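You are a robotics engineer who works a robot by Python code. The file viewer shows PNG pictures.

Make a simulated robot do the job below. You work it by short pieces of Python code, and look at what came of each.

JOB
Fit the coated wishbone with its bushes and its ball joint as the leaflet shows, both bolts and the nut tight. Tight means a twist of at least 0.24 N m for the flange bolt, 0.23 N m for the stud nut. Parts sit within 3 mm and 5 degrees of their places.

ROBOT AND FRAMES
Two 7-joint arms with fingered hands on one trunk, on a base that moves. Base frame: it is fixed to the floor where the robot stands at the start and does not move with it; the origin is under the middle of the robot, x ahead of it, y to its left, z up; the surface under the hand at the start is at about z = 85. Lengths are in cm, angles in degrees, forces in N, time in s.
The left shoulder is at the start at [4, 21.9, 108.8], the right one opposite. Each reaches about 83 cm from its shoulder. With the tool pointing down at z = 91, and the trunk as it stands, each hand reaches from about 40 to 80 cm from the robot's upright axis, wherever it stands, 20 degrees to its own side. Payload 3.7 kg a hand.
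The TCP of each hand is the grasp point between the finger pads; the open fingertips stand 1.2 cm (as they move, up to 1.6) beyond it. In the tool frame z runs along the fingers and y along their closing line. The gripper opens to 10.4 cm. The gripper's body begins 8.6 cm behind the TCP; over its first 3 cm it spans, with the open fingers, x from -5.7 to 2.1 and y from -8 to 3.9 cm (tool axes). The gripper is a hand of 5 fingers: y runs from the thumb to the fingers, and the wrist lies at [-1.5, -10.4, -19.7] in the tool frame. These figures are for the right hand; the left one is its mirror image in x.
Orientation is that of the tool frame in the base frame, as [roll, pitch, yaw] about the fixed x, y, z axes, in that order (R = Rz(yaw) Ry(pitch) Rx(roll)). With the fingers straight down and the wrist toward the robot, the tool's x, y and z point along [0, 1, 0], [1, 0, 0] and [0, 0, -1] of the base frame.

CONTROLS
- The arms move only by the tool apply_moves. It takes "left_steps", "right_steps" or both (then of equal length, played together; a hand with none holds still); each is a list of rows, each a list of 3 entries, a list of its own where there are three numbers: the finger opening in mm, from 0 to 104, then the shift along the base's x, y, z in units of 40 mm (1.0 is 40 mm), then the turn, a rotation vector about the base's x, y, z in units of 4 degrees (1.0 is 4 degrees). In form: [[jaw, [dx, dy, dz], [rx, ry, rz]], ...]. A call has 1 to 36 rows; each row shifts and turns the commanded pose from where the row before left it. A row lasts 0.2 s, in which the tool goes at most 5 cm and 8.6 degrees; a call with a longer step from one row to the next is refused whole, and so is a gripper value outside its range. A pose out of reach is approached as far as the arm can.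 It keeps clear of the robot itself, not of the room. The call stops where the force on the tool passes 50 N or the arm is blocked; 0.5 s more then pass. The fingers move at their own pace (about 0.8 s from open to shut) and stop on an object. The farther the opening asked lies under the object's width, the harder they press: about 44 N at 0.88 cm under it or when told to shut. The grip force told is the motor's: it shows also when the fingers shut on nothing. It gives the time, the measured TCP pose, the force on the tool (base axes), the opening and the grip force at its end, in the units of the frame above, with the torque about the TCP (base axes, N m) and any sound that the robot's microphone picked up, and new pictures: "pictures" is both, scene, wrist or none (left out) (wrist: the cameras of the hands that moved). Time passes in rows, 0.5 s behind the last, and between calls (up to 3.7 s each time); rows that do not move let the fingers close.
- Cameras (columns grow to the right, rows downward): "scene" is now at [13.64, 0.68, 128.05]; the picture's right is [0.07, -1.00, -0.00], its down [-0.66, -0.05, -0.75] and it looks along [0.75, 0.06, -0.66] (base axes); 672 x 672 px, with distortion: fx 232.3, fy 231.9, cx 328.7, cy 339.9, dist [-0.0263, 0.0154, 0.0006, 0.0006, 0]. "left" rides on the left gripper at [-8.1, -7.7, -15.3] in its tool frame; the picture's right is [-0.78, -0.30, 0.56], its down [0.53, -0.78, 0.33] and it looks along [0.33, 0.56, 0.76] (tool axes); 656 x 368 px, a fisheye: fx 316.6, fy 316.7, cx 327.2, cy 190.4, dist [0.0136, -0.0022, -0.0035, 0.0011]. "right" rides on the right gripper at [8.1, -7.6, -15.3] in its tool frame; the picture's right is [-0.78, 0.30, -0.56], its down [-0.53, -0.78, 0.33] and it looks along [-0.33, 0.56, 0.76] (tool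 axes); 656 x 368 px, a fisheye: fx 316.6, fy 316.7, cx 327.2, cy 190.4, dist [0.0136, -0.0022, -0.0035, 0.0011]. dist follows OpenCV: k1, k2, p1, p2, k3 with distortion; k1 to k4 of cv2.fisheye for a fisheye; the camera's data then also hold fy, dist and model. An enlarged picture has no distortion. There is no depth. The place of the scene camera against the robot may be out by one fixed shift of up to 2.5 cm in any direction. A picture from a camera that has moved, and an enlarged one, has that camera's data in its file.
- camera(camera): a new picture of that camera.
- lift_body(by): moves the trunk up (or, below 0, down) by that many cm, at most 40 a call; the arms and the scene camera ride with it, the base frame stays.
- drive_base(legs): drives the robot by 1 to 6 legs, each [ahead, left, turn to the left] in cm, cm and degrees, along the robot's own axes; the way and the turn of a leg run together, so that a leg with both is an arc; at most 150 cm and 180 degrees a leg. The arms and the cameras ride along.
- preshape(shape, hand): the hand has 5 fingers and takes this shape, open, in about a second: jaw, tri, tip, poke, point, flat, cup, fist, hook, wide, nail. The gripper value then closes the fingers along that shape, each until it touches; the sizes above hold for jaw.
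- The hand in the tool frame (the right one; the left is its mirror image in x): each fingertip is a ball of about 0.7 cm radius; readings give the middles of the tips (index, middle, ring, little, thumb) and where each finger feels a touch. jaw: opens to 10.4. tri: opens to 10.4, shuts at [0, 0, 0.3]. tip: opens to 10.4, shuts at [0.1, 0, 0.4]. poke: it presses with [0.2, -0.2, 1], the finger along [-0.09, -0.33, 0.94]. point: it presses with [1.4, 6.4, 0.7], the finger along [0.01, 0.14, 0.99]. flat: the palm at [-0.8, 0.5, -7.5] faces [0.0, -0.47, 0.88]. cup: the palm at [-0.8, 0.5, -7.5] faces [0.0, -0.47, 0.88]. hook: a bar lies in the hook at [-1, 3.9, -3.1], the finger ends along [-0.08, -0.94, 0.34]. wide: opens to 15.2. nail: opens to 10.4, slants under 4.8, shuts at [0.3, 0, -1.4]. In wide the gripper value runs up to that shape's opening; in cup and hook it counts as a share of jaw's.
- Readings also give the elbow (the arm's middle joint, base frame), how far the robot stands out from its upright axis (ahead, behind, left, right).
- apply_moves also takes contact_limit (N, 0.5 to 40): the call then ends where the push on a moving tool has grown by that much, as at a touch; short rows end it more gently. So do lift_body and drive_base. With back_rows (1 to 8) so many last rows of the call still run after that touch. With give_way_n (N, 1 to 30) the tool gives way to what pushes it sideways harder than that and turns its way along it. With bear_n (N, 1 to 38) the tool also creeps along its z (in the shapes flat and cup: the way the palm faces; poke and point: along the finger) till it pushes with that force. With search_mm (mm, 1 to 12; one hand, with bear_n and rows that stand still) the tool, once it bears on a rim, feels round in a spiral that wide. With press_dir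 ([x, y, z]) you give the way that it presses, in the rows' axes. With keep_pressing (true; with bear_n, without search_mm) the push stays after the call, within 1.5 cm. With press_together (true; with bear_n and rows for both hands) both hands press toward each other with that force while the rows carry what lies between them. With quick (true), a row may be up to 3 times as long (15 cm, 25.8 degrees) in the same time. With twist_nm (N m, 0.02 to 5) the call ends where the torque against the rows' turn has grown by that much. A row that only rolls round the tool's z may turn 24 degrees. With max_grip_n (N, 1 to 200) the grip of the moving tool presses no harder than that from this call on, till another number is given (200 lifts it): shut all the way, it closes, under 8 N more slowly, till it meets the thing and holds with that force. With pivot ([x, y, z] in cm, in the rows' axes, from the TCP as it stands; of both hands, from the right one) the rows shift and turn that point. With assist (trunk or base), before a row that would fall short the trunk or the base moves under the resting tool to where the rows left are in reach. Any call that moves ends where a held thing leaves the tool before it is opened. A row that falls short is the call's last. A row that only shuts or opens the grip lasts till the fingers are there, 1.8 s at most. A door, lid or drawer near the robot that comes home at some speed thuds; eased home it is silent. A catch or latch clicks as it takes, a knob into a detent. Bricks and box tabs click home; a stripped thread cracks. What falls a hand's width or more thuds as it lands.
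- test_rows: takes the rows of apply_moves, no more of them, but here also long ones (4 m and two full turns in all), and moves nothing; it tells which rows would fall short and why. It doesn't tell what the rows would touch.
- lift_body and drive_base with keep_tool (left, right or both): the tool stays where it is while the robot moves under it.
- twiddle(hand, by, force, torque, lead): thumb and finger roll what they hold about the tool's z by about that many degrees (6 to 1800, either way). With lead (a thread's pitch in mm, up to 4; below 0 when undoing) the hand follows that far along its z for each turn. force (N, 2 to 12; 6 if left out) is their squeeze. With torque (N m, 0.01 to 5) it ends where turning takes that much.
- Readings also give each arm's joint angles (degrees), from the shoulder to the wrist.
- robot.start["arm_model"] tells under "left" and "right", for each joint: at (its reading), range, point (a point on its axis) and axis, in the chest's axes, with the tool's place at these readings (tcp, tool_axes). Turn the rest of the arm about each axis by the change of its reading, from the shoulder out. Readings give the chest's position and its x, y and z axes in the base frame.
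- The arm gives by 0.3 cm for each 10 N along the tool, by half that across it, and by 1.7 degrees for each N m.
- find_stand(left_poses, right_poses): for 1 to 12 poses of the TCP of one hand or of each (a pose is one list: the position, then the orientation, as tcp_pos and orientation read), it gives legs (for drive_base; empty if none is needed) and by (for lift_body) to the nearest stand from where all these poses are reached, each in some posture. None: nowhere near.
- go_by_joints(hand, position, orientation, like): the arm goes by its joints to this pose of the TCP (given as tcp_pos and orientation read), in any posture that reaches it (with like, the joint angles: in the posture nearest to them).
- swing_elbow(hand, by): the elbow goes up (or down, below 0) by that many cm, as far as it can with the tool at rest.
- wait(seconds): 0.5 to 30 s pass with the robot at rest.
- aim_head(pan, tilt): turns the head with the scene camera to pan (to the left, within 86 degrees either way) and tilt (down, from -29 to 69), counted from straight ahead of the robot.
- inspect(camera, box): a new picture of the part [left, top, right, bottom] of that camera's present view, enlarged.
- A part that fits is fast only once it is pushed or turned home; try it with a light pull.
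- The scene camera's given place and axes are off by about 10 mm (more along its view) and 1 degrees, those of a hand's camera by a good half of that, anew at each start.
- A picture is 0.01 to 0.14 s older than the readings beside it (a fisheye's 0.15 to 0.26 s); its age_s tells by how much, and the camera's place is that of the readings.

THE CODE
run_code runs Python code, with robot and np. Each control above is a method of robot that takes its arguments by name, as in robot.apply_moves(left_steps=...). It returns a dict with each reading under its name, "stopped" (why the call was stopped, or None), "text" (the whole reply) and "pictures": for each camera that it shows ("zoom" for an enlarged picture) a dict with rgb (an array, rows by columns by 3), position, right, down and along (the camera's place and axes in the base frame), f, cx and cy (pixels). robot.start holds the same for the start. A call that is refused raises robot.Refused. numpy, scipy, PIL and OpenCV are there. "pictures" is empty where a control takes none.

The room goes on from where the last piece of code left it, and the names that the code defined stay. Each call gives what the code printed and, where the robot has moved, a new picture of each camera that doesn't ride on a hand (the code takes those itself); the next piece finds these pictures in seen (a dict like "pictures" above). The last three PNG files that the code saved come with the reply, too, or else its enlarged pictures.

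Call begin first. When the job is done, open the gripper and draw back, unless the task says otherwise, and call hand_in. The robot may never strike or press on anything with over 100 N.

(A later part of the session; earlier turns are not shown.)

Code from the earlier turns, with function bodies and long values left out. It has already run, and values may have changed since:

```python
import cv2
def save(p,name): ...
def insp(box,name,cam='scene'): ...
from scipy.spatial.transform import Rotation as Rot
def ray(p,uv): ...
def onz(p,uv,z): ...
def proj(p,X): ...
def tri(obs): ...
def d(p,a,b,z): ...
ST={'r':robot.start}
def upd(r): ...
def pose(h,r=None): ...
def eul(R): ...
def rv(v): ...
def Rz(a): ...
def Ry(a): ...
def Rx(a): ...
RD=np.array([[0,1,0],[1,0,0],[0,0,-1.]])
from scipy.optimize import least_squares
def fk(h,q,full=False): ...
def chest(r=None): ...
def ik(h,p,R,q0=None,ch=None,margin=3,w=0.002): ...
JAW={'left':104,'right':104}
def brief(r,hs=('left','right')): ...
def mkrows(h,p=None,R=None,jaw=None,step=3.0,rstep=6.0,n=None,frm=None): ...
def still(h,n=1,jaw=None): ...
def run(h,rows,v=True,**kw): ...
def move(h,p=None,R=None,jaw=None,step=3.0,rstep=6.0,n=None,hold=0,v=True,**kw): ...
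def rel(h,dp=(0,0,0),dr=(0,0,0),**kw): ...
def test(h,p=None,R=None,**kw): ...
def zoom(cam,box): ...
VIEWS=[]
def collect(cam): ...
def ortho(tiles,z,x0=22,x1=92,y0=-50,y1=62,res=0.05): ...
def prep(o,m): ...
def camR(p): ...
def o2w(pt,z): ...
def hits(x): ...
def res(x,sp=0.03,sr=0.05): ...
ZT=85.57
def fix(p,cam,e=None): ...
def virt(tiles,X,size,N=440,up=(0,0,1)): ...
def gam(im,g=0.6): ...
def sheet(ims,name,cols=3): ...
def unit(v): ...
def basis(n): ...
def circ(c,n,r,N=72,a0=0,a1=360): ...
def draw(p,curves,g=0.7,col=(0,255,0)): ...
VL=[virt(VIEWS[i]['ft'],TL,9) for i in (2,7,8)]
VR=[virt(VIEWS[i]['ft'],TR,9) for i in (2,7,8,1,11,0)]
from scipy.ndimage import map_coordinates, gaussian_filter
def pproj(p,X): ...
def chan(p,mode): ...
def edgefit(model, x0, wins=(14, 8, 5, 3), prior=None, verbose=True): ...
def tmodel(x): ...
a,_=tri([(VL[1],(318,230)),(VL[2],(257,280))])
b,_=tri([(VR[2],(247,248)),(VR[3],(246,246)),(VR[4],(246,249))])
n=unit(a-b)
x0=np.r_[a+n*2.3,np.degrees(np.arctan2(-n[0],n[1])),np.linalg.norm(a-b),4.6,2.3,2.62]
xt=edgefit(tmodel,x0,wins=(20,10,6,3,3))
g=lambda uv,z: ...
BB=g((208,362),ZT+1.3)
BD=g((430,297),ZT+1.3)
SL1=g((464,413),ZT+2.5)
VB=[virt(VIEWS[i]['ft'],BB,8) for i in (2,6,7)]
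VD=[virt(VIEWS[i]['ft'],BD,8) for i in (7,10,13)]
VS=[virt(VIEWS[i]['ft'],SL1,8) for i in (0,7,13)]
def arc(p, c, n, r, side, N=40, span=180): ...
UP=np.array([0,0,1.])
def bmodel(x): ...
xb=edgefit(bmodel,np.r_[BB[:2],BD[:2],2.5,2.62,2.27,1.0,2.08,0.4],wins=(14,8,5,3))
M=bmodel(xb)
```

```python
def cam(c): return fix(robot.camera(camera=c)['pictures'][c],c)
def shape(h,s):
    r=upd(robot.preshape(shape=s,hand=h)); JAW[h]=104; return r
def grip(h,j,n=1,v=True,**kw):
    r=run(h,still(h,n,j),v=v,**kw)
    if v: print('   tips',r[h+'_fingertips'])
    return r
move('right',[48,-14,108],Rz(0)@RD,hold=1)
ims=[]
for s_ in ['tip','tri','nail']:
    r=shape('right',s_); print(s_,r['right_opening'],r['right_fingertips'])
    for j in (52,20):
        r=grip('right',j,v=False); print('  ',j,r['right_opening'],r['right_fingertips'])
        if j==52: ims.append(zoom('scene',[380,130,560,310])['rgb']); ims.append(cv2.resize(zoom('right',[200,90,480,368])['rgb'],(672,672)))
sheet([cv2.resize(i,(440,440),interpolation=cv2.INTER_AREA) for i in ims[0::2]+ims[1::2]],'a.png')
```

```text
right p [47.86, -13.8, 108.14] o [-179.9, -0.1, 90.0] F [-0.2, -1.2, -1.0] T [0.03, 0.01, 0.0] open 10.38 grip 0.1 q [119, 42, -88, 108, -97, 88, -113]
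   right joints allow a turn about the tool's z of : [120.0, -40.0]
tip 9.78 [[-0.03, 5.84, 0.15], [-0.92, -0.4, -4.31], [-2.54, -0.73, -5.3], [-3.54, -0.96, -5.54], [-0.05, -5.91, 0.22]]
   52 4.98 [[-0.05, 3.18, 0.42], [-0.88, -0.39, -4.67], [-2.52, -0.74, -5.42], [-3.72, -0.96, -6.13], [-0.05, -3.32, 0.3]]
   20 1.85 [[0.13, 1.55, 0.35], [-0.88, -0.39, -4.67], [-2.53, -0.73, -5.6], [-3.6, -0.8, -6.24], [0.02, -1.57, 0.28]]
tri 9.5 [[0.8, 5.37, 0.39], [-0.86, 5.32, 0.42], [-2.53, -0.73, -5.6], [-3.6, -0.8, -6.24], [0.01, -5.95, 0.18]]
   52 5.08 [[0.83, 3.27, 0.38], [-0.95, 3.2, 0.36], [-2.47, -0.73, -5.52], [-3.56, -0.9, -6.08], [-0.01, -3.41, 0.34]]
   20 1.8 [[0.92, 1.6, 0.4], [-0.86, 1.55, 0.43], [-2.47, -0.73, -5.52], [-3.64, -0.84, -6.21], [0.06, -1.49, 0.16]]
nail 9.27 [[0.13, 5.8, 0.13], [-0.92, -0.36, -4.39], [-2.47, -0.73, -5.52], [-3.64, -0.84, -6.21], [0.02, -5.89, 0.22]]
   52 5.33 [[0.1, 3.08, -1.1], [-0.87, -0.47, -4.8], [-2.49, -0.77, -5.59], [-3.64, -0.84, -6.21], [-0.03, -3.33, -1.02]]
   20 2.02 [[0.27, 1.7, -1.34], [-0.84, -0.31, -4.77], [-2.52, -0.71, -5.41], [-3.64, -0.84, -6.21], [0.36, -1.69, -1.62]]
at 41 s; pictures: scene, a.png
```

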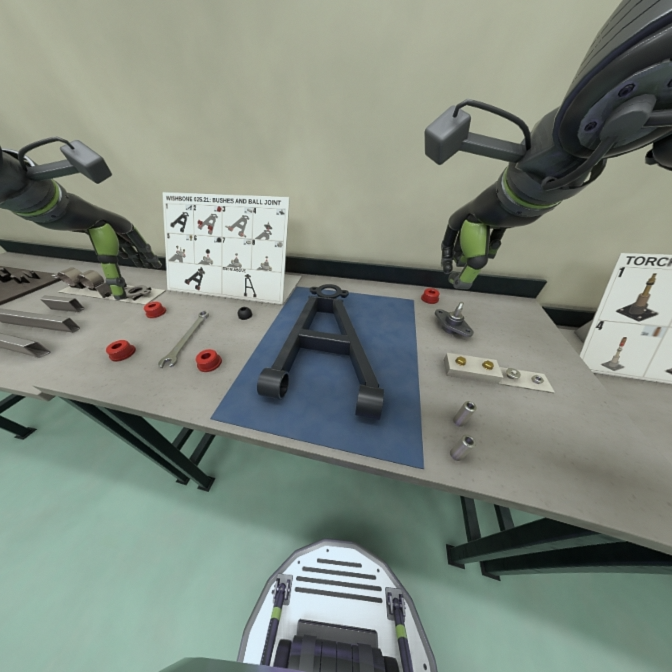

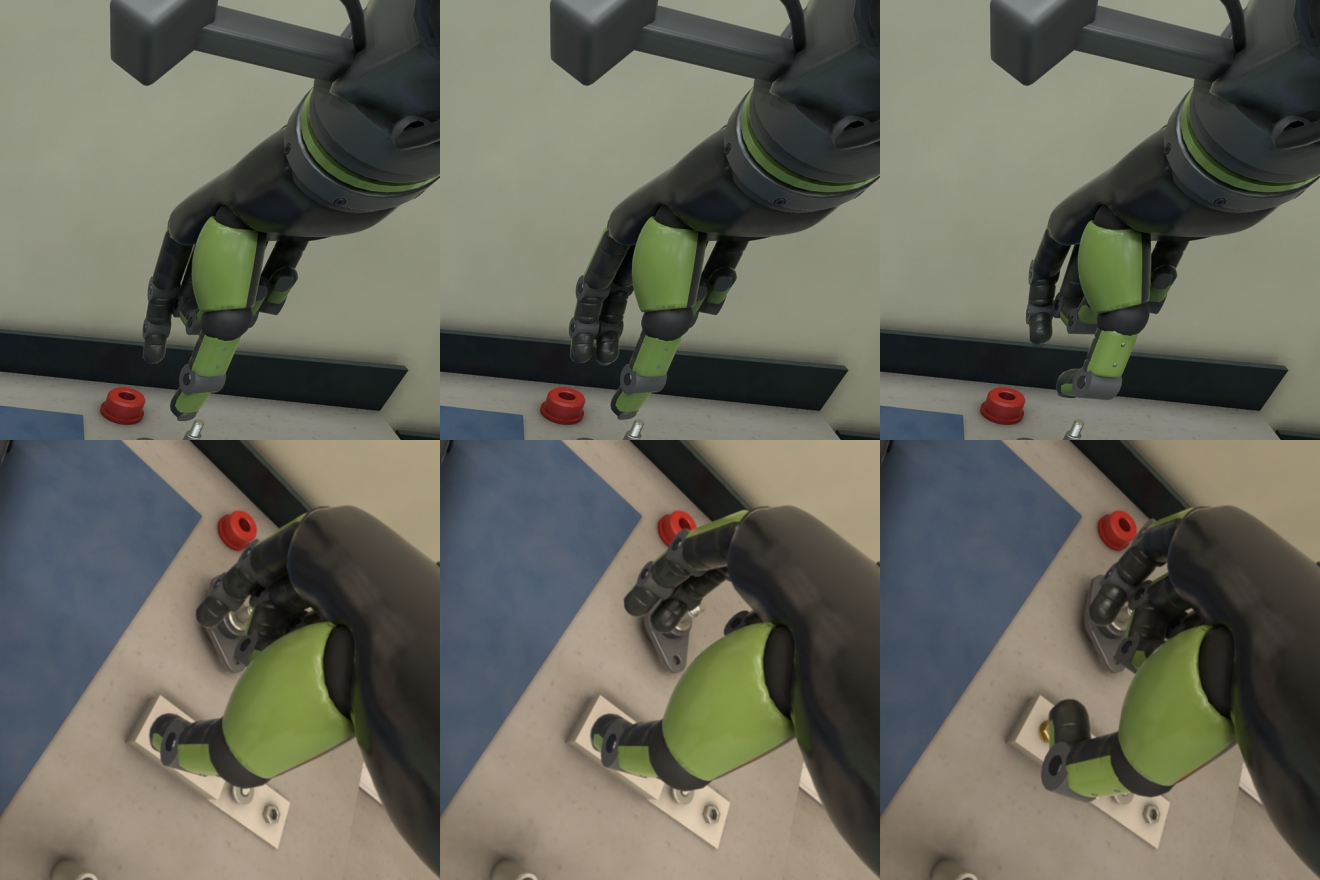

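```python
qL=np.array([110,50,-80,105,80,-88,55.]); 
print(ik('right',[48,-22,112],RD,q0=qL)[:3]); print(ik('left',[48,22,112],RD,q0=qL)[:3])
RT=Rz(-8.4)@RD
for H in ([48,0,106],[52,0,104]):
  for tilt in (30,45,60):
    Rr=Rx(tilt)@RD
    print(H,tilt,'recv',[np.round(t,1) for t in ik('right',H,Rr,q0=qL)[:3]])
    for sp in (-60,-90,60):
        Rg=Rx(tilt-90)@Rz(sp)@RD
        print('     giver',sp,[np.round(t,0) for t in ik('left',H,Rg,q0=qL)[:3]])
for h,p,R in [('right',[38.5,-7,88.9],RT),('right',[41,11,88.9],RT),('left',[41.7,20,88.9],RT),('left',[39,1,88.9],RT),('left',[38.6,-3.2,89],Rz(-90)@RT),('left',[41.3,15.5,89],Rz(-90)@RT),('right',[38.6,-3.2,89],Rz(90)@RT)]:
    print(h,p,[np.round(t,0) for t in ik(h,p,R,q0=qL)[:3]],ik(h,p,R,q0=qL)[3][3].round(0))
```

```text
(array([120.05,  51.9 , -84.34, 104.21,  85.97, -91.15,  52.13]), np.float64(0.00021088672047450119), np.float64(0.0014794156410878514))
(array([120.39,  51.03, -84.62, 104.11,  85.97, -91.31,  52.74]), np.float64(0.0002133080052007209), np.float64(0.0015337243117358487))
[48, 0, 106] 30 recv [array([100.3,  35.4, -75.8, 111.6,  72.8, -72.3,  90.4]), np.float64(0.0), np.float64(0.0)]
     giver -60 [array([ 49.,  34., -34., 106., 105., -39., -10.]), np.float64(0.0), np.float64(0.0)]
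     giver -90 [array([ 48.,  19., -21.,  91., 115., -66., -50.]), np.float64(0.0), np.float64(0.0)]
     giver 60 [array([103.,  35., -80., 103.,  96., -74., 140.]), np.float64(0.0), np.float64(0.0)]
[48, 0, 106] 45 recv [array([ 90.8,  42.1, -70.6, 116.3,  68.9, -60.4,  95.3]), np.float64(0.0), np.float64(0.0)]
     giver -60 [array([ 67.,  40., -51., 105., 103., -42.,  -1.]), np.float64(0.0), np.float64(0.0)]
     giver -90 [array([ 60.,  26., -33.,  91., 114., -66., -42.]), np.float64(0.0), np.float64(0.0)]
     giver 60 [array([111.,  27., -86.,  97.,  98., -85., 139.]), np.float64(0.0), np.float64(0.0)]
[48, 0, 106] 60 recv [array([ 78.7,  46.6, -64.5, 119.5,  63.3, -47.6, 100.3]), np.float64(0.0), np.float64(0.0)]
     giver -60 [array([ 82.,  39., -60., 102.,  99., -51.,   6.]), np.float64(0.0), np.float64(0.0)]
     giver -90 [array([ 73.,  28., -45.,  88., 111., -70., -36.]), np.float64(0.0), np.float64(0.0)]
     giver 60 [array([119.,  18., -94.,  90., 100., -92., 136.]), np.float64(0.0), np.float64(0.0)]
[52, 0, 104] 30 recv [array([ 96.8,  33.5, -76.8, 104.2,  70.6, -68.6,  84.8]), np.float64(0.0), np.float64(0.0)]
     giver -60 [array([ 49.,  28., -32.,  95., 107., -45., -20.]), np.float64(0.0), np.float64(0.0)]
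     giver -90 [array([ 51.,  16., -21.,  79., 117., -69., -58.]), np.float64(0.0), np.float64(0.0)]
     giver 60 [array([ 98.,  32., -79.,  95.,  94., -74., 134.]), np.float64(0.0), np.float64(0.0)]
[52, 0, 104] 45 recv [array([ 88. ,  39.7, -71.9, 108.4,  68.4, -56.3,  89.1]), np.float64(0.0), np.float64(0.0)]
     giver -60 [array([ 64.,  35., -47.,  95., 104., -46., -10.]), np.float64(0.0), np.float64(0.0)]
     giver -90 [array([ 61.,  22., -34.,  79., 114., -69., -51.]), np.float64(0.0), np.float64(0.0)]
     giver 60 [array([106.,  25., -85.,  89.,  93., -84., 133.]), np.float64(0.0), np.float64(0.0)]
[52, 0, 104] 60 recv [array([ 77.1,  43.8, -66.3, 110.9,  65.2, -43.2,  93. ]), np.float64(0.0), np.float64(0.0)]
     giver -60 [array([ 79.,  35., -59.,  93., 100., -53.,  -3.]), np.float64(0.0), np.float64(0.0)]
     giver -90 [array([ 73.,  24., -46.,  77., 111., -72., -44.]), np.float64(0.0), np.float64(0.0)]
     giver 60 [array([114.,  15., -93.,  82.,  95., -92., 131.]), np.float64(0.0), np.float64(0.0)]
right [38.5, -7, 88.9] [array([ 100.,   30., -100.,  133.,   59.,  -95.,  112.]), np.float64(0.0), np.float64(0.0)] [ 32. -36. 113.]
right [41, 11, 88.9] [array([100.,  -4., -99., 101.,  64., -93., 114.]), np.float64(0.0), np.float64(0.0)] [ 35. -17. 114.]
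left [41.7, 20, 88.9] [array([ 90.,  64., -90., 134.,  56., -73.,  67.]), np.float64(0.0), np.float64(0.0)] [ 20.  50. 109.]
left [39, 1, 88.9] [array([ 95.,  23., -95., 127.,  55., -89.,  97.]), np.float64(0.0), np.float64(0.0)] [ 34.  33. 111.]
left [38.6, -3.2, 89] [array([ 78.,  26., -76., 104.,  96., -67., -24.]), np.float64(0.0), np.float64(0.0)] [ 33.  34. 103.]
left [41.3, 15.5, 89] [array([ 74.,  53., -69., 105., 110., -76., -50.]), np.float64(0.0), np.float64(0.0)] [ 24.  46. 104.]
right [38.6, -3.2, 89] [array([ 81.,  42., -80., 117.,  91., -60.,  -8.]), np.float64(0.0), np.float64(0.0)] [ 29. -41. 105.]
at 41 s; pictures: none, as the robot has not moved
```

```python
shape('right','tip')
move('right',[50,-20,112],Ry(-45)@RD,hold=1)
q0=np.array(ST['r']['right_joint angles']); q1=ik('right',[50,-20,112],Ry(-45)@RD,q0=qL)[0]; print(q1)
c,C=chest()
for t in np.linspace(0,1,7): print((C@fk('right',q0+(q1-q0)*t)[0]+c).round(0),end=' ')
```

```text
right p [49.9, -20.16, 112.02] o [135.0, -0.2, 90.1] F [0.8, 0.7, 0.4] T [-0.02, 0.03, 0.02] open 9.08 grip 0.1 q [114, 63, -92, 136, -149, 75, -97]
   right joints allow a turn about the tool's z of : [300.0, -50.0]
[101.73  62.34 -78.85 136.17  30.26 -78.09  77.33]
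[ 50. -20. 112.] [ 43.  -7. 109.] [ 35.  -0. 116.] [ 35.  -1. 126.] [ 43.  -8. 129.] [ 49. -14. 123.] [ 50. -20. 112.]
at 44 s; pictures: scene
```

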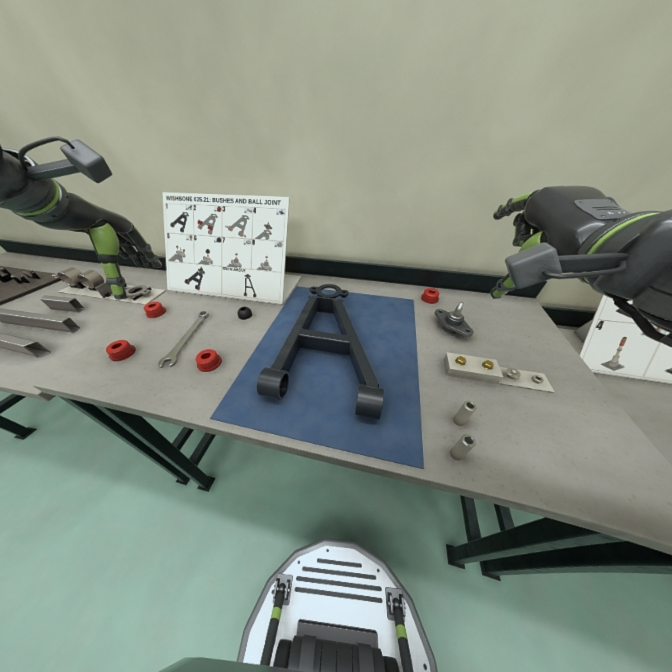

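```python
def fkb(h,q):
    c,C=chest(); P,R=fk(h,q); return C@P+c,C@R
qa=np.array([100,60,-85,105,-140,12,-100.]); qb=np.array([100,60,-85,105,40,-12,80.])
for a_,b_ in [(q0,qa),(qa,qb)]:
    for t in np.linspace(0,1,5): print(fkb('right',a_+(b_-a_)*t)[0].round(0),end=' ')
    print()
def goj(h,p,R,like=None):
    kw={} if like is None else dict(like=[float(v) for v in like])
    r=upd(robot.go_by_joints(hand=h,position=[float(v) for v in p],orientation=eul(R),**kw)); brief(r,h); return r
p,R=fkb('right',qa); goj('right',p,R,qa)
goj('right',p,R,qb)
```

```text
[ 50. -20. 112.] [ 53. -17. 113.] [ 55. -15. 114.] [ 57. -14. 115.] [ 59. -14. 118.] 
[ 59. -14. 118.] [ 56. -12. 123.] [ 59. -16. 125.] [ 61. -17. 121.] [ 59. -14. 118.] 
right p [58.81, -13.68, 117.77] o [121.1, -22.6, 128.1] F [-0.1, -0.1, 0.5] T [-0.01, -0.01, 0.0] open 9.08 grip 0.1 q [99, 60, -83, 106, -139, 13, -102]
right p [58.8, -13.68, 117.75] o [121.3, -22.8, 127.9] F [0.3, -0.3, -0.1] T [0.0, -0.01, -0.01] open 9.08 grip 0.0 q [103, 60, -88, 106, 37, -12, 84]
at 52 s; pictures: scene
```

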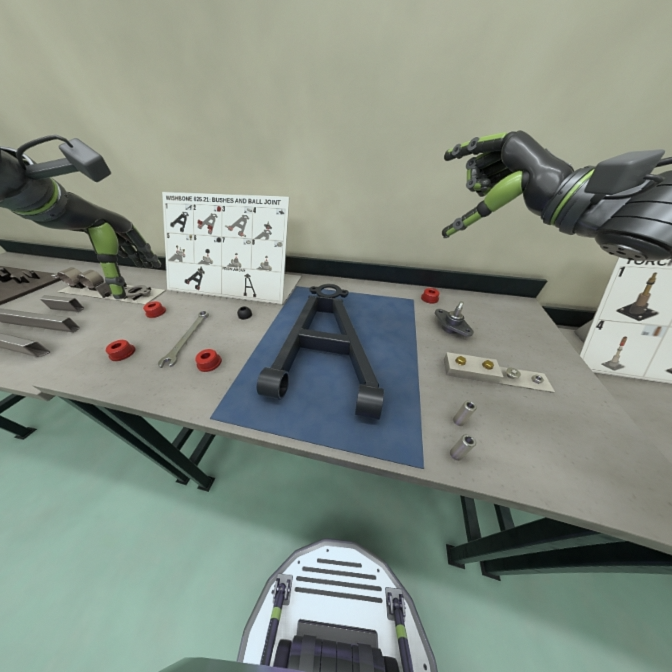

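```python
def frame(z=None,x=None,y=None):
    z=unit(z)
    if x is not None: x=unit(np.array(x)-(np.array(x)@z)*z); y=np.cross(z,x)
    else: y=unit(np.array(y)-(np.array(y)@z)*z); x=np.cross(y,z)
    return np.c_[x,y,z]
def look(c,X,size,N=None):
    # enlarged, calibrated picture round the point X, about size cm wide
    full=cam(c) if N is None else N
    X=np.array(X,float); uv=proj(full,X); v=unit(X-full['position']); u1,u2=basis(v)
    pts=proj(full,[X+s*size/2*u for u in (u1,u2) for s in (1,-1)]); h=np.abs(pts-uv).max()
    H,W=full['rgb'].shape[:2]; h=max(h,20)
    b=[max(0,uv[0]-h),max(0,uv[1]-h),min(W,uv[0]+h),min(H,uv[1]+h)]
    return fix(zoom(c,b),c)
Rs=frame(z=[0.1,1,0],x=[-0.83,0.1,0.54])
print(test('right',[47,2,108],Rs)); move('right',[47,2,108],Rs,jaw=53,hold=3)
p,R=pose('right'); z=look('scene',p-R[:,2]*3,16)
tips=np.array(ST['r']['right_fingertips']); print(tips)
cv=[circ(p+R@t,unit(z['position']-p),0.7,20) for t in tips]+[circ(p+R@[0,0,0.2],R[:,0],2.63)]+[p+np.outer(np.arange(-8,3),R[:,2])]
save(draw(z,cv),'a.png')
```

```text
every row is in reach
right fingertips at the last pose, as now bent (base frame): [[50.3, 1.9, 112.8], [47.2, -2.7, 107.1], [48.3, -3.6, 106.0], [49.1, -4.3, 105.3], [44.0, 2.5, 103.0]]
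STOPPED: stopped in row 9 (right hand): the arm was blocked (forearm on something outside); the commanded pose is now the measured one
right p [48.75, -0.45, 110.96] o [94.9, -32.0, 167.2] F [0.2, 0.7, 0.0] T [0.02, 0.01, -0.02] open 5.23 grip 0.1 q [46, 39, -45, 112, 13, 6, 88]
   right joints allow a turn about the tool's z of : [160.0, -360.0]
   the right forearm leant on something, up to 98 N : 
   hardest press of base, trunk or arm so far : 88 N
   stops so far : 1
   stopped in row 9 (right hand) : the arm was blocked (forearm on something outside); the commanded pose is now the measured one
[[ 0.    3.35  0.35]
 [-0.93 -0.46 -4.68]
 [-2.52 -0.71 -5.41]
 [-3.62 -0.76 -6.17]
 [ 0.04 -3.37  0.28]]
at 57 s; hardest press of base, trunk or arm so far: 88 N; pictures: scene, a.png
```

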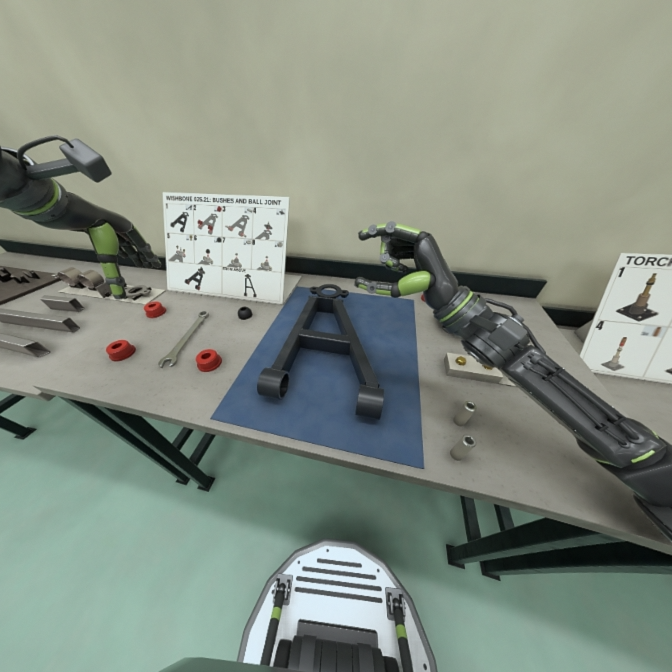

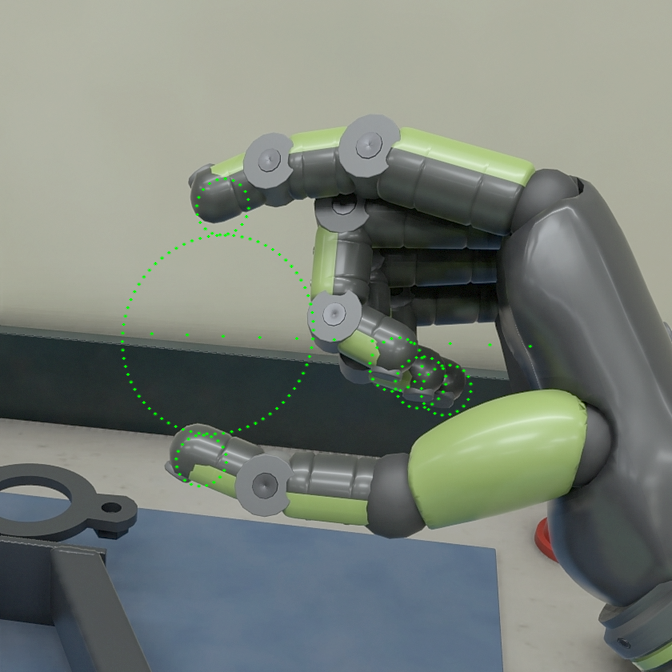

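```python
print(ST['r']['right_elbow'],ST['r']['left_elbow'],ST['r']['robot x, y, heading'],ST['r']['chest position'])
r=upd(robot.lift_body(by=12)); brief(r); print(r['right_elbow'],r['left_elbow'],r['robot x, y, heading'],r['chest position'],r['chest axes'],r['trunk travel left (down, up)'])
r=upd(robot.swing_elbow(hand='right',by=14)); brief(r,'right'); print(r['right_elbow'])
```

```text
[23.62, -40.95, 92.26] [15.55, 50.67, 113.83] [0.06, -0.28, -0.0] [0.22, 0.08, 108.65]
left p [49.95, 40.2, 118.15] o [-179.4, -0.3, 100.2] F [0.7, -0.6, 0.7] T [-0.01, 0.05, -0.04] open 10.38 grip 0.0 q [114, 70, -87, 98, 79, -85, 36]
right p [48.77, -0.24, 122.9] o [94.9, -31.9, 167.2] F [0.1, -0.4, 0.0] T [-0.02, -0.02, 0.01] open 5.23 grip 0.0 q [46, 39, -45, 112, 15, 5, 87]
   hardest press of base, trunk or arm so far : 88 N
   stops so far : 1
[23.25, -40.89, 104.18] [15.36, 51.09, 125.74] [0.07, -0.28, -0.0] [0.27, 0.18, 120.54] [[1.0, 0.0, -0.002], [0.0, 1.0, -0.001], [0.002, 0.001, 1.0]] [-44.4, 2.8]
right p [48.75, -0.29, 122.94] o [94.8, -32.0, 167.2] F [-0.9, -0.8, -0.1] T [0.01, 0.01, -0.02] open 5.23 grip 0.1 q [84, 50, -94, 113, 91, 33, 28]
   hardest press of base, trunk or arm so far : 88 N
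   stops so far : 1
[25.82, -44.86, 118.06]
at 62 s; hardest press of base, trunk or arm so far: 88 N; pictures: scene
```

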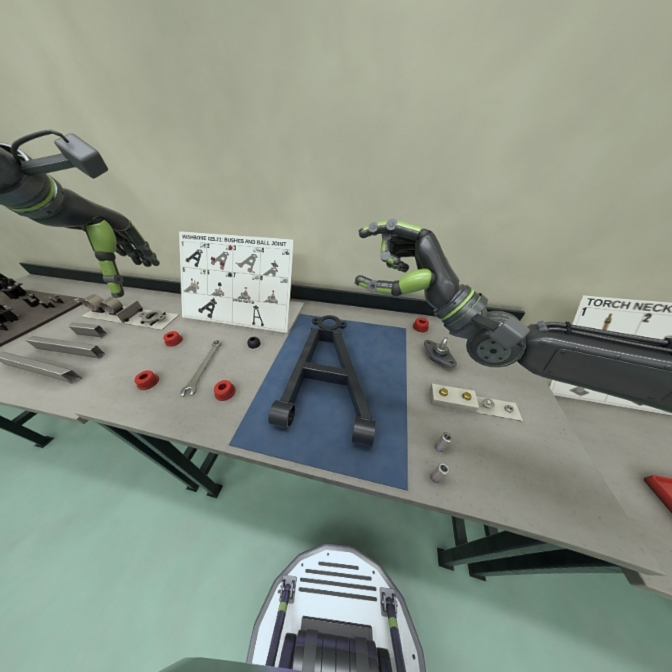

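```python
def brief(r,hs=('left','right')):
    if isinstance(hs,str): hs=[hs]
    if r.get('stopped'): print('STOPPED:',r['stopped'])
    known=set(robot.start.keys())
    for h in hs:
        print(h[0].upper(),'p',r[h+'_tcp_pos'],'o',r[h+'_orientation'],'F',r.get(h+'_mean force',r[h+'_ft_force']),'T',r[h+'_ft_torque'],'open',r[h+'_opening'],'grip',r[h+'_grip_force'],'q',np.round(r[h+'_joint angles']).astype(int).tolist(),'elb',round(r[h+'_elbow'][2]))
    for k in r:
        if k not in known and not any(s in k for s in ('mean force','joints allow','so far','stopped in row')): print('  ',k,':',r[k])
def go(h,p=None,R=None,jaw=None,step=2.5,rstep=5.0,hold=2,v=True,zel=106,**kw):
    p0,R0=pose(h); p=p0 if p is None else np.array(p,float); R=R0 if R is None else R
    dr=np.degrees(Rot.from_matrix(R@R0.T).as_rotvec()); n=int(max(1,np.ceil(np.linalg.norm(dr)/22),np.ceil(np.linalg.norm(p-p0)/14)))
    for k in range(1,n+1):
        pk=p0+(p-p0)*k/n; Rk=rv(dr*k/n)@R0
        wz=(pk+Rk@np.array([0,-10.4,-19.7]))[2]; assert wz>ZT+9,('wrist low',wz)
        if ST['r'][h+'_elbow'][2]<zel and n>1:
            upd(robot.swing_elbow(hand=h,by=float(zel+6-ST['r'][h+'_elbow'][2]))); print('elbow raised to',ST['r'][h+'_elbow'])
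        r=move(h,pk,Rk,jaw,step,rstep,hold=hold if k==n else 0,v=False,**kw)
        if r.get('stopped'): return r
    if v: brief(r,h)
    e=np.linalg.norm(pose(h)[0]-p)
    if e>0.5: print('  off by',round(e,2))
    return r
go('right',[48,-18,115],Rz(10)@RD)
```

```text
R p [48.83, -9.18, 118.57] o [146.0, -27.6, 124.9] F [0.7, -0.1, 0.8] T [0.0, -0.03, 0.0] open 5.23 grip 0.1 q [148, 49, -148, 123, 159, 8, -12] elb 137
   right hand out of reach, approached as far as the arm can : row 1 (row 1: joint 3, 5 at its end (1 is at the shoulder); short by 0.8 cm and 4.0 degrees)
  off by 9.55
at 66 s; hardest press of base, trunk or arm so far: 88 N; pictures: scene
```

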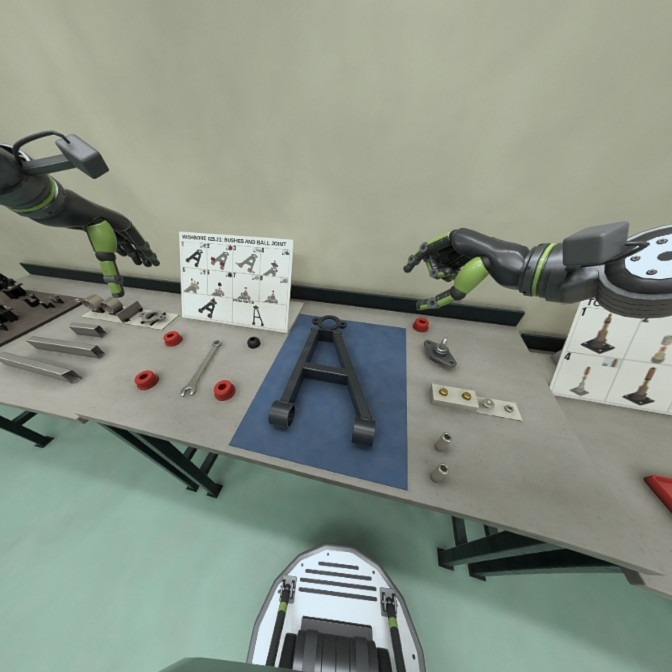

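```python
def jpath(h,q1):
    q0=np.array(ST['r'][h+'_joint angles']); c,C=chest(); out=[]
    for t in np.linspace(0,1,9):
        P,R,pts,_=fk(h,q0+(q1-q0)*t,True); out.append(np.r_[C@P+c,C@pts[3]+c,C@pts[5]+c])
    return np.array(out)
q1=ik('right',[50,-20,116],Rz(10)@Ry(-15)@RD,q0=[90,45,-70,110,75,-80,70])[0]; print(q1); print(jpath('right',q1).round(0))
```

```text
[ 94.54  59.76 -70.48 121.24  63.48 -76.08  52.5 ]
[[ 49.  -9. 119.  17. -45. 138.  36. -25. 127.]
 [ 45.  -5. 118.  18. -45. 136.  36. -24. 128.]
 [ 42.  -4. 116.  20. -46. 134.  36. -22. 128.]
 [ 40.  -4. 115.  21. -46. 132.  36. -21. 129.]
 [ 40.  -5. 114.  21. -46. 130.  36. -21. 129.]
 [ 42.  -8. 113.  22. -47. 128.  36. -21. 130.]
 [ 44. -11. 113.  22. -47. 126.  36. -22. 131.]
 [ 47. -15. 114.  22. -48. 124.  36. -23. 132.]
 [ 50. -20. 116.  22. -48. 123.  35. -24. 132.]]
at 66 s; hardest press of base, trunk or arm so far: 88 N; pictures: none, as the robot has not moved
```

```python
goj('right',[50,-20,116],Rz(10)@Ry(-15)@RD,q1)
def jline(h,p,R,n=8):
    p0,R0=pose(h); dr=np.degrees(Rot.from_matrix(R@R0.T).as_rotvec()); q=np.array(ST['r'][h+'_joint angles']); out=[]
    for k in range(1,n+1):
        q,e,ea,pts=ik(h,p0+(np.array(p)-p0)*k/n,rv(dr*k/n)@R0,q0=q,w=0.01); out.append(np.r_[q,e,ea,pts[3][2]])
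    return np.array(out)
def go(h,p=None,R=None,jaw=None,step=2.5,rstep=5.0,hold=2,v=True,zel=106,force=False,**kw):
    p0,R0=pose(h); p=p0 if p is None else np.array(p,float); R=R0 if R is None else R
    dr=np.degrees(Rot.from_matrix(R@R0.T).as_rotvec()); n=int(max(1,np.ceil(np.linalg.norm(dr)/22),np.ceil(np.linalg.norm(p-p0)/14)))
    if n>1 and not force:
        J=jline(h,p,R,2*n)
        assert J[:,5].max()<-22 and J[:,7].max()<0.5 and J[:,8].max()<2,('path',J.round(0))
    for k in range(1,n+1):
        pk=p0+(p-p0)*k/n; Rk=rv(dr*k/n)@R0
        wz=(pk+Rk@np.array([0,-10.4,-19.7]))[2]; assert wz>ZT+9,('wrist low',wz)
        if ST['r'][h+'_elbow'][2]<zel and n>1:
            upd(robot.swing_elbow(hand=h,by=float(zel+6-ST['r'][h+'_elbow'][2]))); print('elbow raised to',ST['r'][h+'_elbow'])
        r=move(h,pk,Rk,jaw,step,rstep,hold=hold if k==n else 0,v=False,**kw)
        if r.get('stopped'): return r
        if any('out of reach' in kk for kk in r): brief(r,h); return r
    if v: brief(r,h)
    e=np.linalg.norm(pose(h)[0]-p)
    if e>0.5: print('  off by',round(e,2))
    return r
shape('left','tri')
PB=np.r_[xb[:2],ZT]
RG=Rz(-30)@RD
go('left',PB+[0,0,9],RG,jaw=72)
z=look('left',PB+[0,0,1.5],10); 
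def bushcurves(c,a): a=unit(a); return [circ(c,a,2.63),circ(c+a*0.48,a,2.63),circ(c+a*2.65,a,2.09),circ(c+a*2.65,a,1.1,36)]
save(draw(z,bushcurves(PB,UP)),'a.png'); print(ST['r']['left_fingertips'])
```

```text
R p [49.98, -19.98, 116.04] o [165.0, 0.0, 100.0] F [0.6, 0.2, -0.3] T [-0.01, 0.0, -0.02] open 5.19 grip 0.1 q [89, 59, -66, 122, 61, -78, 52] elb 122
L p [47.86, 33.06, 94.74] o [179.7, 0.2, 60.2] F [-0.1, 0.1, 0.06] T [0.01, 0.01, 0.01] open 7.2 grip 0.1 q [82, 76, -94, 106, 85, -42, 1] elb 120
[[-0.93, 4.3, 0.35], [0.83, 4.29, 0.41], [2.48, -0.67, -5.53], [3.75, -0.83, -6.06], [-0.03, -4.42, 0.32]]
at 73 s; hardest press of base, trunk or arm so far: 88 N; pictures: scene, a.png
```

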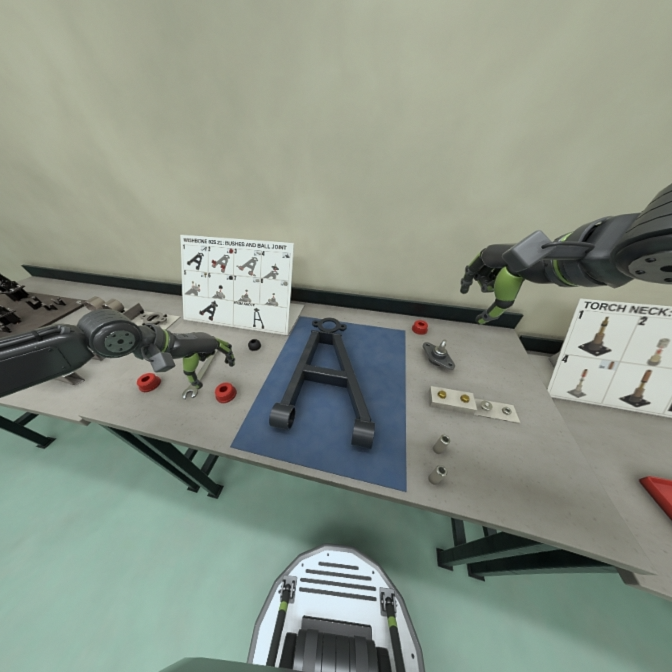

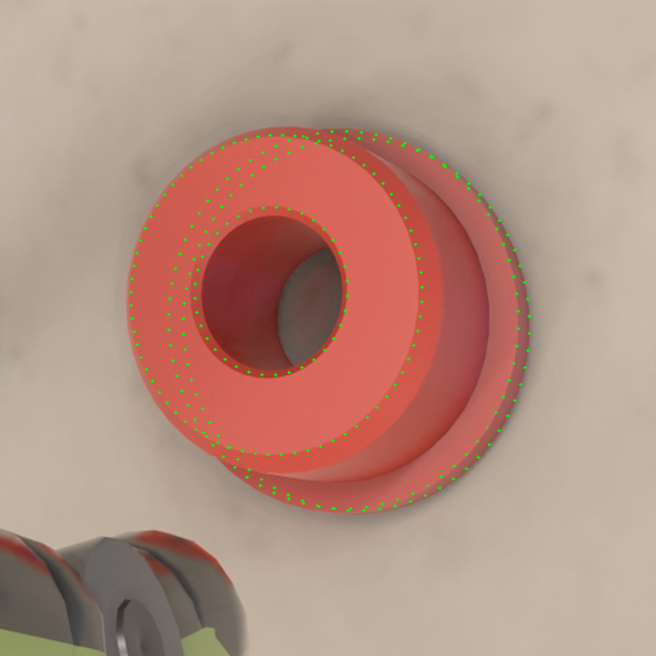

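```python
move('left',PB+[0,0,2.1],RG,step=1.5,hold=2,contact_limit=6)
grip('left',30,max_grip_n=15)
r=rel('left',[0,0,8],step=1.5,hold=2); print(r['left_fingertips'])
p,R=pose('left'); z=look('left',p+R[:,2]*0.8,10); save(draw(z,bushcurves(p+R[:,2]*2.1,-R[:,2])),'a.png')
```

```text
L p [47.96, 32.96, 87.62] o [-179.9, 0.0, 60.0] F [-0.11, 0.19, 0.58] T [-0.01, 0.03, 0.03] open 7.2 grip 0.0 q [74, 73, -96, 101, 80, -32, 0] elb 118
L p [47.98, 32.95, 87.64] o [180.0, 0.0, 60.0] F [0.0, 0.04, 0.06] T [-0.01, 0.02, 0.02] open 3.62 grip 15.1 q [74, 73, -96, 101, 80, -32, 1] elb 118
   left_touch : [[-0.68, 2.02, 0.35], [0.8, 2.12, 0.42], None, None, [0.0, -2.35, 0.27]]
   tips [[-0.91, 2.36, 0.39], [0.98, 2.43, 0.45], [2.51, -0.74, -6.09], [3.63, -0.82, -6.6], [-0.01, -2.84, 0.36]]
L p [48.01, 33.04, 95.79] o [179.9, 0.1, 59.9] F [-0.06, -0.11, -0.25] T [0.05, 0.04, 0.02] open 3.61 grip 14.4 q [80, 76, -88, 106, 85, -46, 0] elb 120
   left_touch : [[-0.78, 1.99, 0.43], [0.72, 2.14, 0.46], None, None, [0.04, -2.33, 0.27]]
[[-0.91, 2.36, 0.39], [0.98, 2.43, 0.45], [2.49, -0.49, -6.54], [3.68, -0.59, -7.0], [-0.01, -2.84, 0.36]]
at 80 s; hardest press of base, trunk or arm so far: 88 N; pictures: scene, a.png
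```

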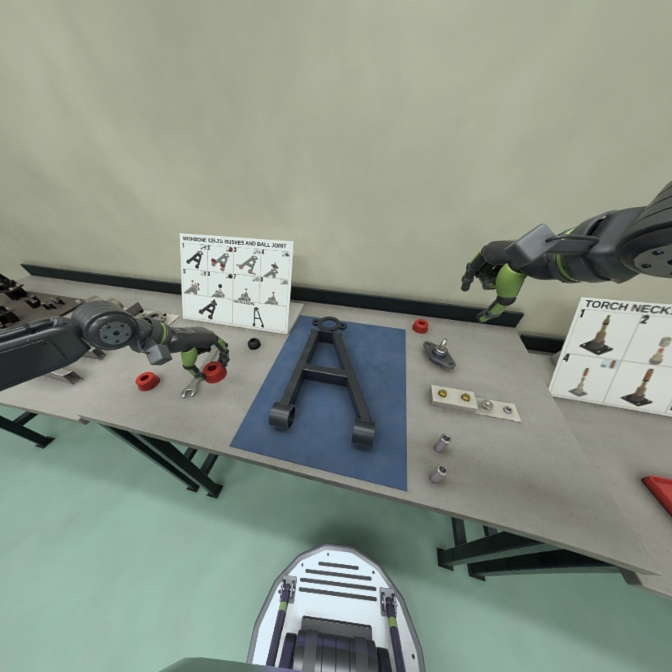

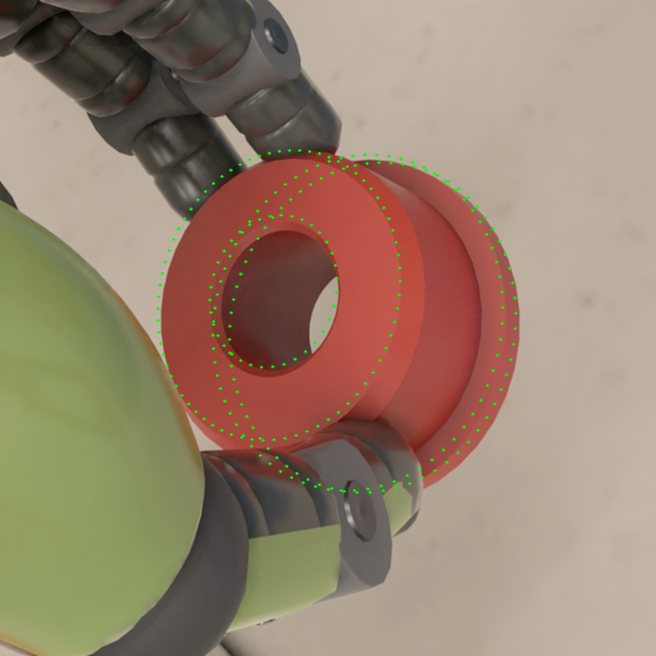

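```python
from scipy.spatial import ConvexHull
def silh(p,c,a,prof,N=90):
    rings=[circ(c+a*h,a,r,N) for h,r in prof]; hulls=[]
    for A,B in zip(rings[:-1],rings[1:]):
        P=np.vstack([A,B]); uv=pproj(p,P); hulls.append((P,uv,ConvexHull(uv)))
    X=[];Nn=[]
    for i,(P,uv,H) in enumerate(hulls):
        for (s0,s1),eq in zip(H.simplices,H.equations):
            L=np.linalg.norm(uv[s0]-uv[s1]); k=max(1,int(L/7))
            for t in (np.arange(k)+.5)/k:
                q=uv[s0]*(1-t)+uv[s1]*t+eq[:2]*0.7
                if all((H2.equations[:,:2]@q+H2.equations[:,2]).max()>0 for j,(_,_,H2) in enumerate(hulls) if j!=i):
                    X.append(P[s0]*(1-t)+P[s1]*t); Nn.append(eq[:2])
    return np.array(X),np.array(Nn)
def ringpts(p,c,a,r,N=48):
    C=circ(c,a,r,N); uv=pproj(p,C); t=np.roll(uv,-1,0)-np.roll(uv,1,0); nn=np.c_[t[:,1],-t[:,0]]; nn/=np.linalg.norm(nn,axis=1,keepdims=True)
    if np.sum((uv-uv.mean(0))*nn)<0: nn=-nn
    return C,nn
def search(p,X,nn,sg,mode,w,thr=0.015):
    uv=pproj(p,X); s=np.arange(-w,w+.01,0.25); P=uv[:,None]+s[None,:,None]*nn[:,None]
    g=map_coordinates(chan(p,mode),[P[...,1],P[...,0]],order=1,mode='nearest'); dg=np.gradient(gaussian_filter(g,(0,2)),axis=1)*4
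    dg=np.abs(dg) if sg==0 else dg*sg
    k=dg.argmax(1); H,W=p['rgb'].shape[:2]
    ok=(k>0)&(k<len(s)-1)&(dg.max(1)>thr)&(uv[:,0]>3)&(uv[:,0]<W-3)&(uv[:,1]>3)&(uv[:,1]<H-3)
    return uv+s[k][:,None]*nn,ok
def fitpose(pics,c,a,feat,wins=(24,14,8,4,3),sp=1.0,sa=15.0,v=True):
    c=np.array(c,float); a=unit(a); c0,a0=c.copy(),a.copy()
    for w in wins:
        T=[]
        for p in pics:
            for X,nn,sg,mode in feat(p,c,a):
                if len(X)==0: continue
                q,ok=search(p,X,nn,sg,mode,w)
                if ok.any(): T.append((p,X[ok]-c,q[ok],nn[ok]))
        u1,u2=basis(a)
        def f(x):
            R=rv(x[3]*u1+x[4]*u2)
            return np.concatenate([((pproj(p,c+x[:3]+X@R.T)-q)*nn).sum(1) for p,X,q,nn in T]+[(c+x[:3]-c0)/sp,np.degrees(R@a-a0)/sa])
        s=least_squares(f,np.zeros(5),loss='cauchy',f_scale=max(0.8,w/6)); c=c+s.x[:3]; a=rv(s.x[3]*u1+s.x[4]*u2)@a
    if v: print('  fit n',len(s.fun),'med px %.2f'%np.median(np.abs(s.fun)),'c',c,'a',a.round(3).tolist())
    return c,a
BPROF=[(0,2.63),(0.48,2.63),(0.481,2.26),(2.38,2.26),(2.65,2.09)]
def bushfeat(p,c,a):
    X,nn=silh(p,c,a,BPROF); out=[(X,nn,-1,'r')]; v=unit(p['position']-c)@a
    if v>0.25: out.append(ringpts(p,c+a*2.55,a,1.0)+(1,'g'))
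    if v<-0.25: out.append(ringpts(p,c+a*0.1,a,1.0)+(1,'g'))
    return out
def crop(p,X,size,N=440): return virt([p],X,size,N)
def fitbush(cams,c,a,name='a.png',extra=[],**kw):
    pics=[crop(look(k,c+a*1.3,9),c+a*1.3,9) for k in cams]
    c,a=fitpose(pics,c,a,bushfeat,**kw)
    if name: sheet([draw(p,[f[0] for f in bushfeat(p,c,a)]+extra) for p in pics],name,len(pics))
    return c,a
def intool(h,c,a): p,R=pose(h); return R.T@(c-p),R.T@a
def toworld(h,ct,at): p,R=pose(h); return p+R@ct,R@at
c,a=fitbush(['left','scene'],*toworld('left',np.array([0,0,2.1]),np.array([0,0,-1.])),name=None); HB=intool('left',c,a); print(HB)
HP=np.array([47,3,108.]); 
Rrec=Rx(35)@RD; Rgiv=Rx(35-90)@Rz(-65)@RD
print(jline('left',HP,Rgiv).round(0))
print(ik('right',HP,Rrec)[:3])
```

```text
fit n 390 med px 0.86 c [47.95 33.09 93.61] a [0.008, 0.008, 1.0]
(array([ 0.02, -0.08,  2.18]), array([ 0.01,  0.  , -1.  ]))
[[ 79.  76. -87. 108.  92. -42.  -4.   0.   0. 119.]
 [ 78.  75. -85. 109. 100. -38.  -9.   0.   0. 119.]
 [ 75.  73. -83. 109. 108. -34. -15.   0.   0. 118.]
 [ 72.  70. -79. 110. 117. -30. -23.   0.   0. 117.]
 [ 67.  67. -74. 109. 125. -28. -31.   0.   0. 116.]
 [ 61.  62. -68. 108. 132. -28. -39.   0.   0. 113.]
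 [ 56.  55. -62. 106. 137. -29. -46.   0.   0. 111.]
 [ 51.  48. -56. 103. 140. -31. -52.   0.   0. 108.]]
(array([ 73.29,  31.69, -66.02, 118.56,  49.98, -73.81,  93.8 ]), np.float64(0.00047664469453884524), np.float64(0.0035019886871644514))
at 80 s; hardest press of base, trunk or arm so far: 88 N; pictures: 230_zoom.png, 232_zoom.png
```

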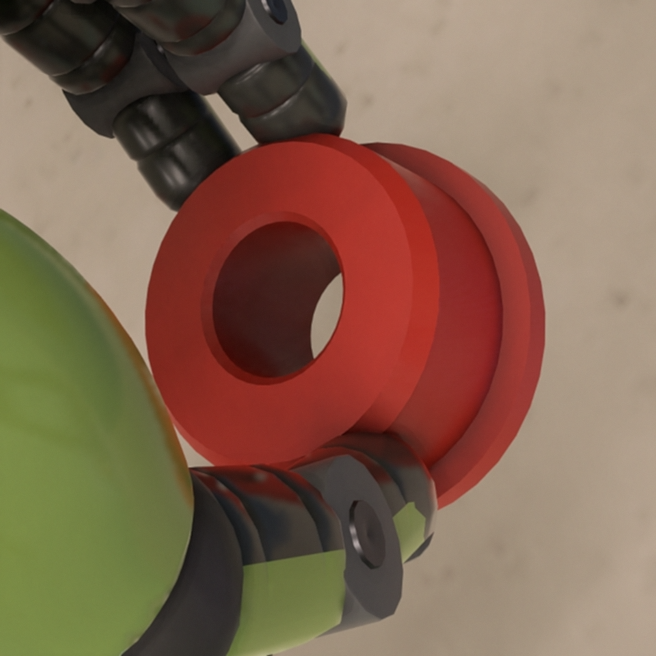

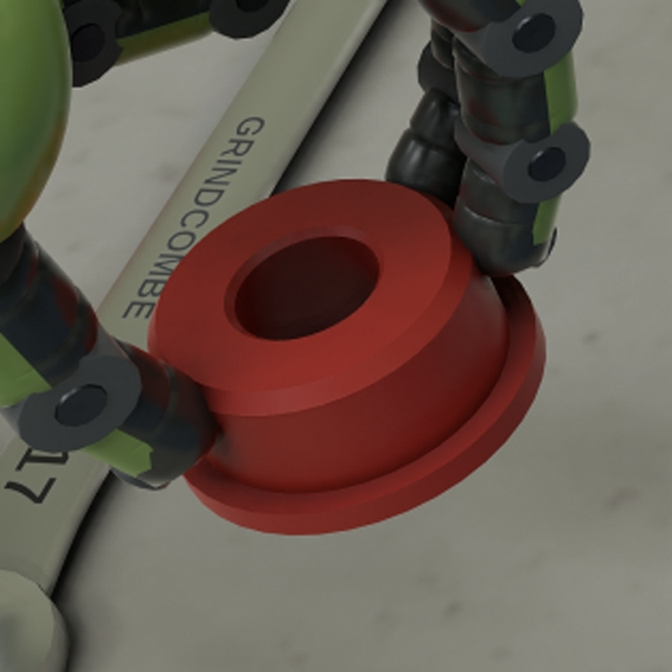

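```python
HP=np.array([48,3,112.]); 
Rrec=Rx(50)@RD; Rgiv=Rx(50-90)@Rz(-75)@RD
print(jline('left',HP,Rgiv,4).round(0))
go('left',[48,25,106],Rz(-45)@RD)
go('left',HP,Rgiv)
c,a=toworld('left',*HB)
tgt=c+a*0.24-Rrec[:,2]*0.4
print(jline('right',tgt-Rrec[:,2]*10,Rrec,4).round(0))
go('right',tgt-Rrec[:,2]*10,Rrec,jaw=76)
print(test('right',tgt,Rrec))
```

```text
[[ 80.  73. -84. 109.  98. -42.  -9.   0.   0. 119.]
 [ 78.  67. -79. 108. 110. -40. -20.   0.   0. 118.]
 [ 75.  59. -72. 105. 121. -39. -30.   0.   0. 117.]
 [ 71.  46. -65.  99. 129. -42. -41.   0.   0. 114.]]
L p [47.69, 25.16, 105.75] o [-179.7, 0.0, 45.1] F [0.02, -0.34, -0.23] T [0.02, 0.0, -0.04] open 3.61 grip 15.4 q [87, 68, -79, 108, 95, -62, -5] elb 121
   left_touch : [[-0.82, 1.94, 0.37], [0.84, 2.09, 0.37], None, None, [0.02, -2.3, 0.34]]
L p [47.68, 2.83, 112.12] o [140.6, 9.2, 11.5] F [-0.02, -0.31, -0.49] T [-0.02, 0.01, -0.02] open 3.63 grip 10.2 q [70, 47, -63, 100, 128, -42, -40] elb 114
   left_touch : [[-0.73, 1.88, 0.38], [0.73, 2.06, 0.41], None, None, [0.02, -2.4, 0.35]]
[[ 86.  57. -60. 120.  67. -76.  59.   0.   0. 120.]
 [ 83.  55. -58. 119.  71. -71.  67.   0.   0. 119.]
 [ 79.  54. -56. 119.  73. -66.  75.   0.   0. 118.]
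 [ 75.  52. -54. 120.  73. -59.  85.   0.   0. 116.]]
R p [47.79, -6.4, 117.34] o [179.8, -50.0, 90.2] F [-0.27, -0.07, -0.34] T [0.01, 0.0, -0.04] open 7.64 grip 0.0 q [74, 52, -54, 120, 72, -60, 85] elb 116
   left_touch : [[-0.6, 1.93, 0.45], [0.84, 1.97, 0.41], None, None, [-0.03, -2.36, 0.28]]
every row is in reach
right fingertips at the last pose, as now bent (base frame): [[51.9, 1.8, 110.5], [47.0, -2.7, 113.1], [46.7, -4.3, 112.4], [46.6, -5.6, 112.0], [42.9, 1.7, 110.6]]
at 91 s; hardest press of base, trunk or arm so far: 88 N; pictures: scene
```

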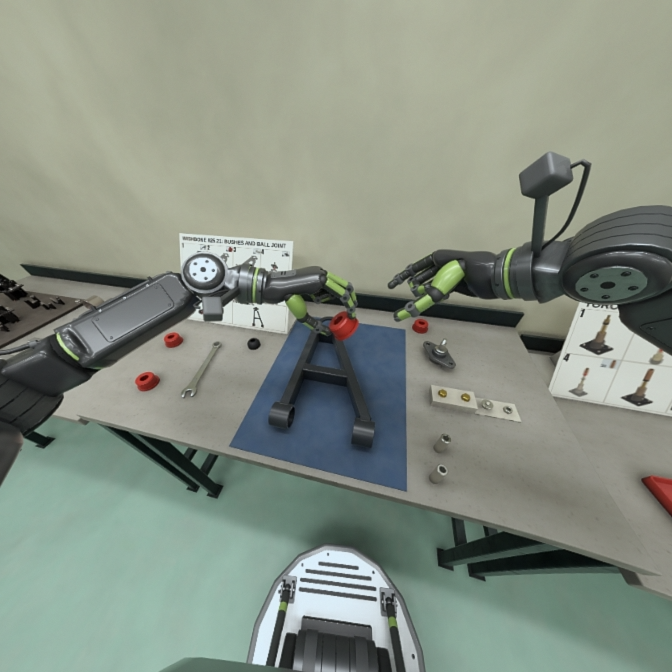

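```python
c,a=toworld('left',*HB)
tgt=c+a*0.24-Rrec[:,2]*0.3
move('right',tgt-Rrec[:,2]*3,Rrec,step=1.5,hold=2,contact_limit=4)
c,a=fitbush(['right','left','scene'],*toworld('left',*HB)); print(intool('left',c,a),intool('right',c,a))
c2,a2=fitbush(['right'],c,a,name=None); print(intool('right',c2,a2))
```

```text
R p [47.75, -0.44, 112.47] o [179.8, -50.0, 90.2] F [0.39, 0.25, -0.06] T [-0.01, 0.0, 0.03] open 7.64 grip 0.1 q [72, 43, -60, 121, 58, -59, 95] elb 113
   left_touch : [[-0.7, 1.94, 0.39], [0.8, 1.99, 0.36], None, None, [-0.01, -2.35, 0.33]]
  fit n 497 med px 1.41 c [ 47.76   1.52 110.47] a [-0.001, 0.647, 0.762]
(array([-0.05, -0.01,  2.09]), array([ 0.01, -0.  , -1.  ])) (array([-0.27,  0.  ,  2.79]), array([1.  , 0.  , 0.01]))
  fit n 169 med px 0.85 c [ 47.53   1.16 110.81] a [0.027, 0.658, 0.753]
(array([-0.24, -0.22,  2.29]), array([1.  , 0.03, 0.02]))
at 94 s; hardest press of base, trunk or arm so far: 88 N; pictures: scene, a.png
```

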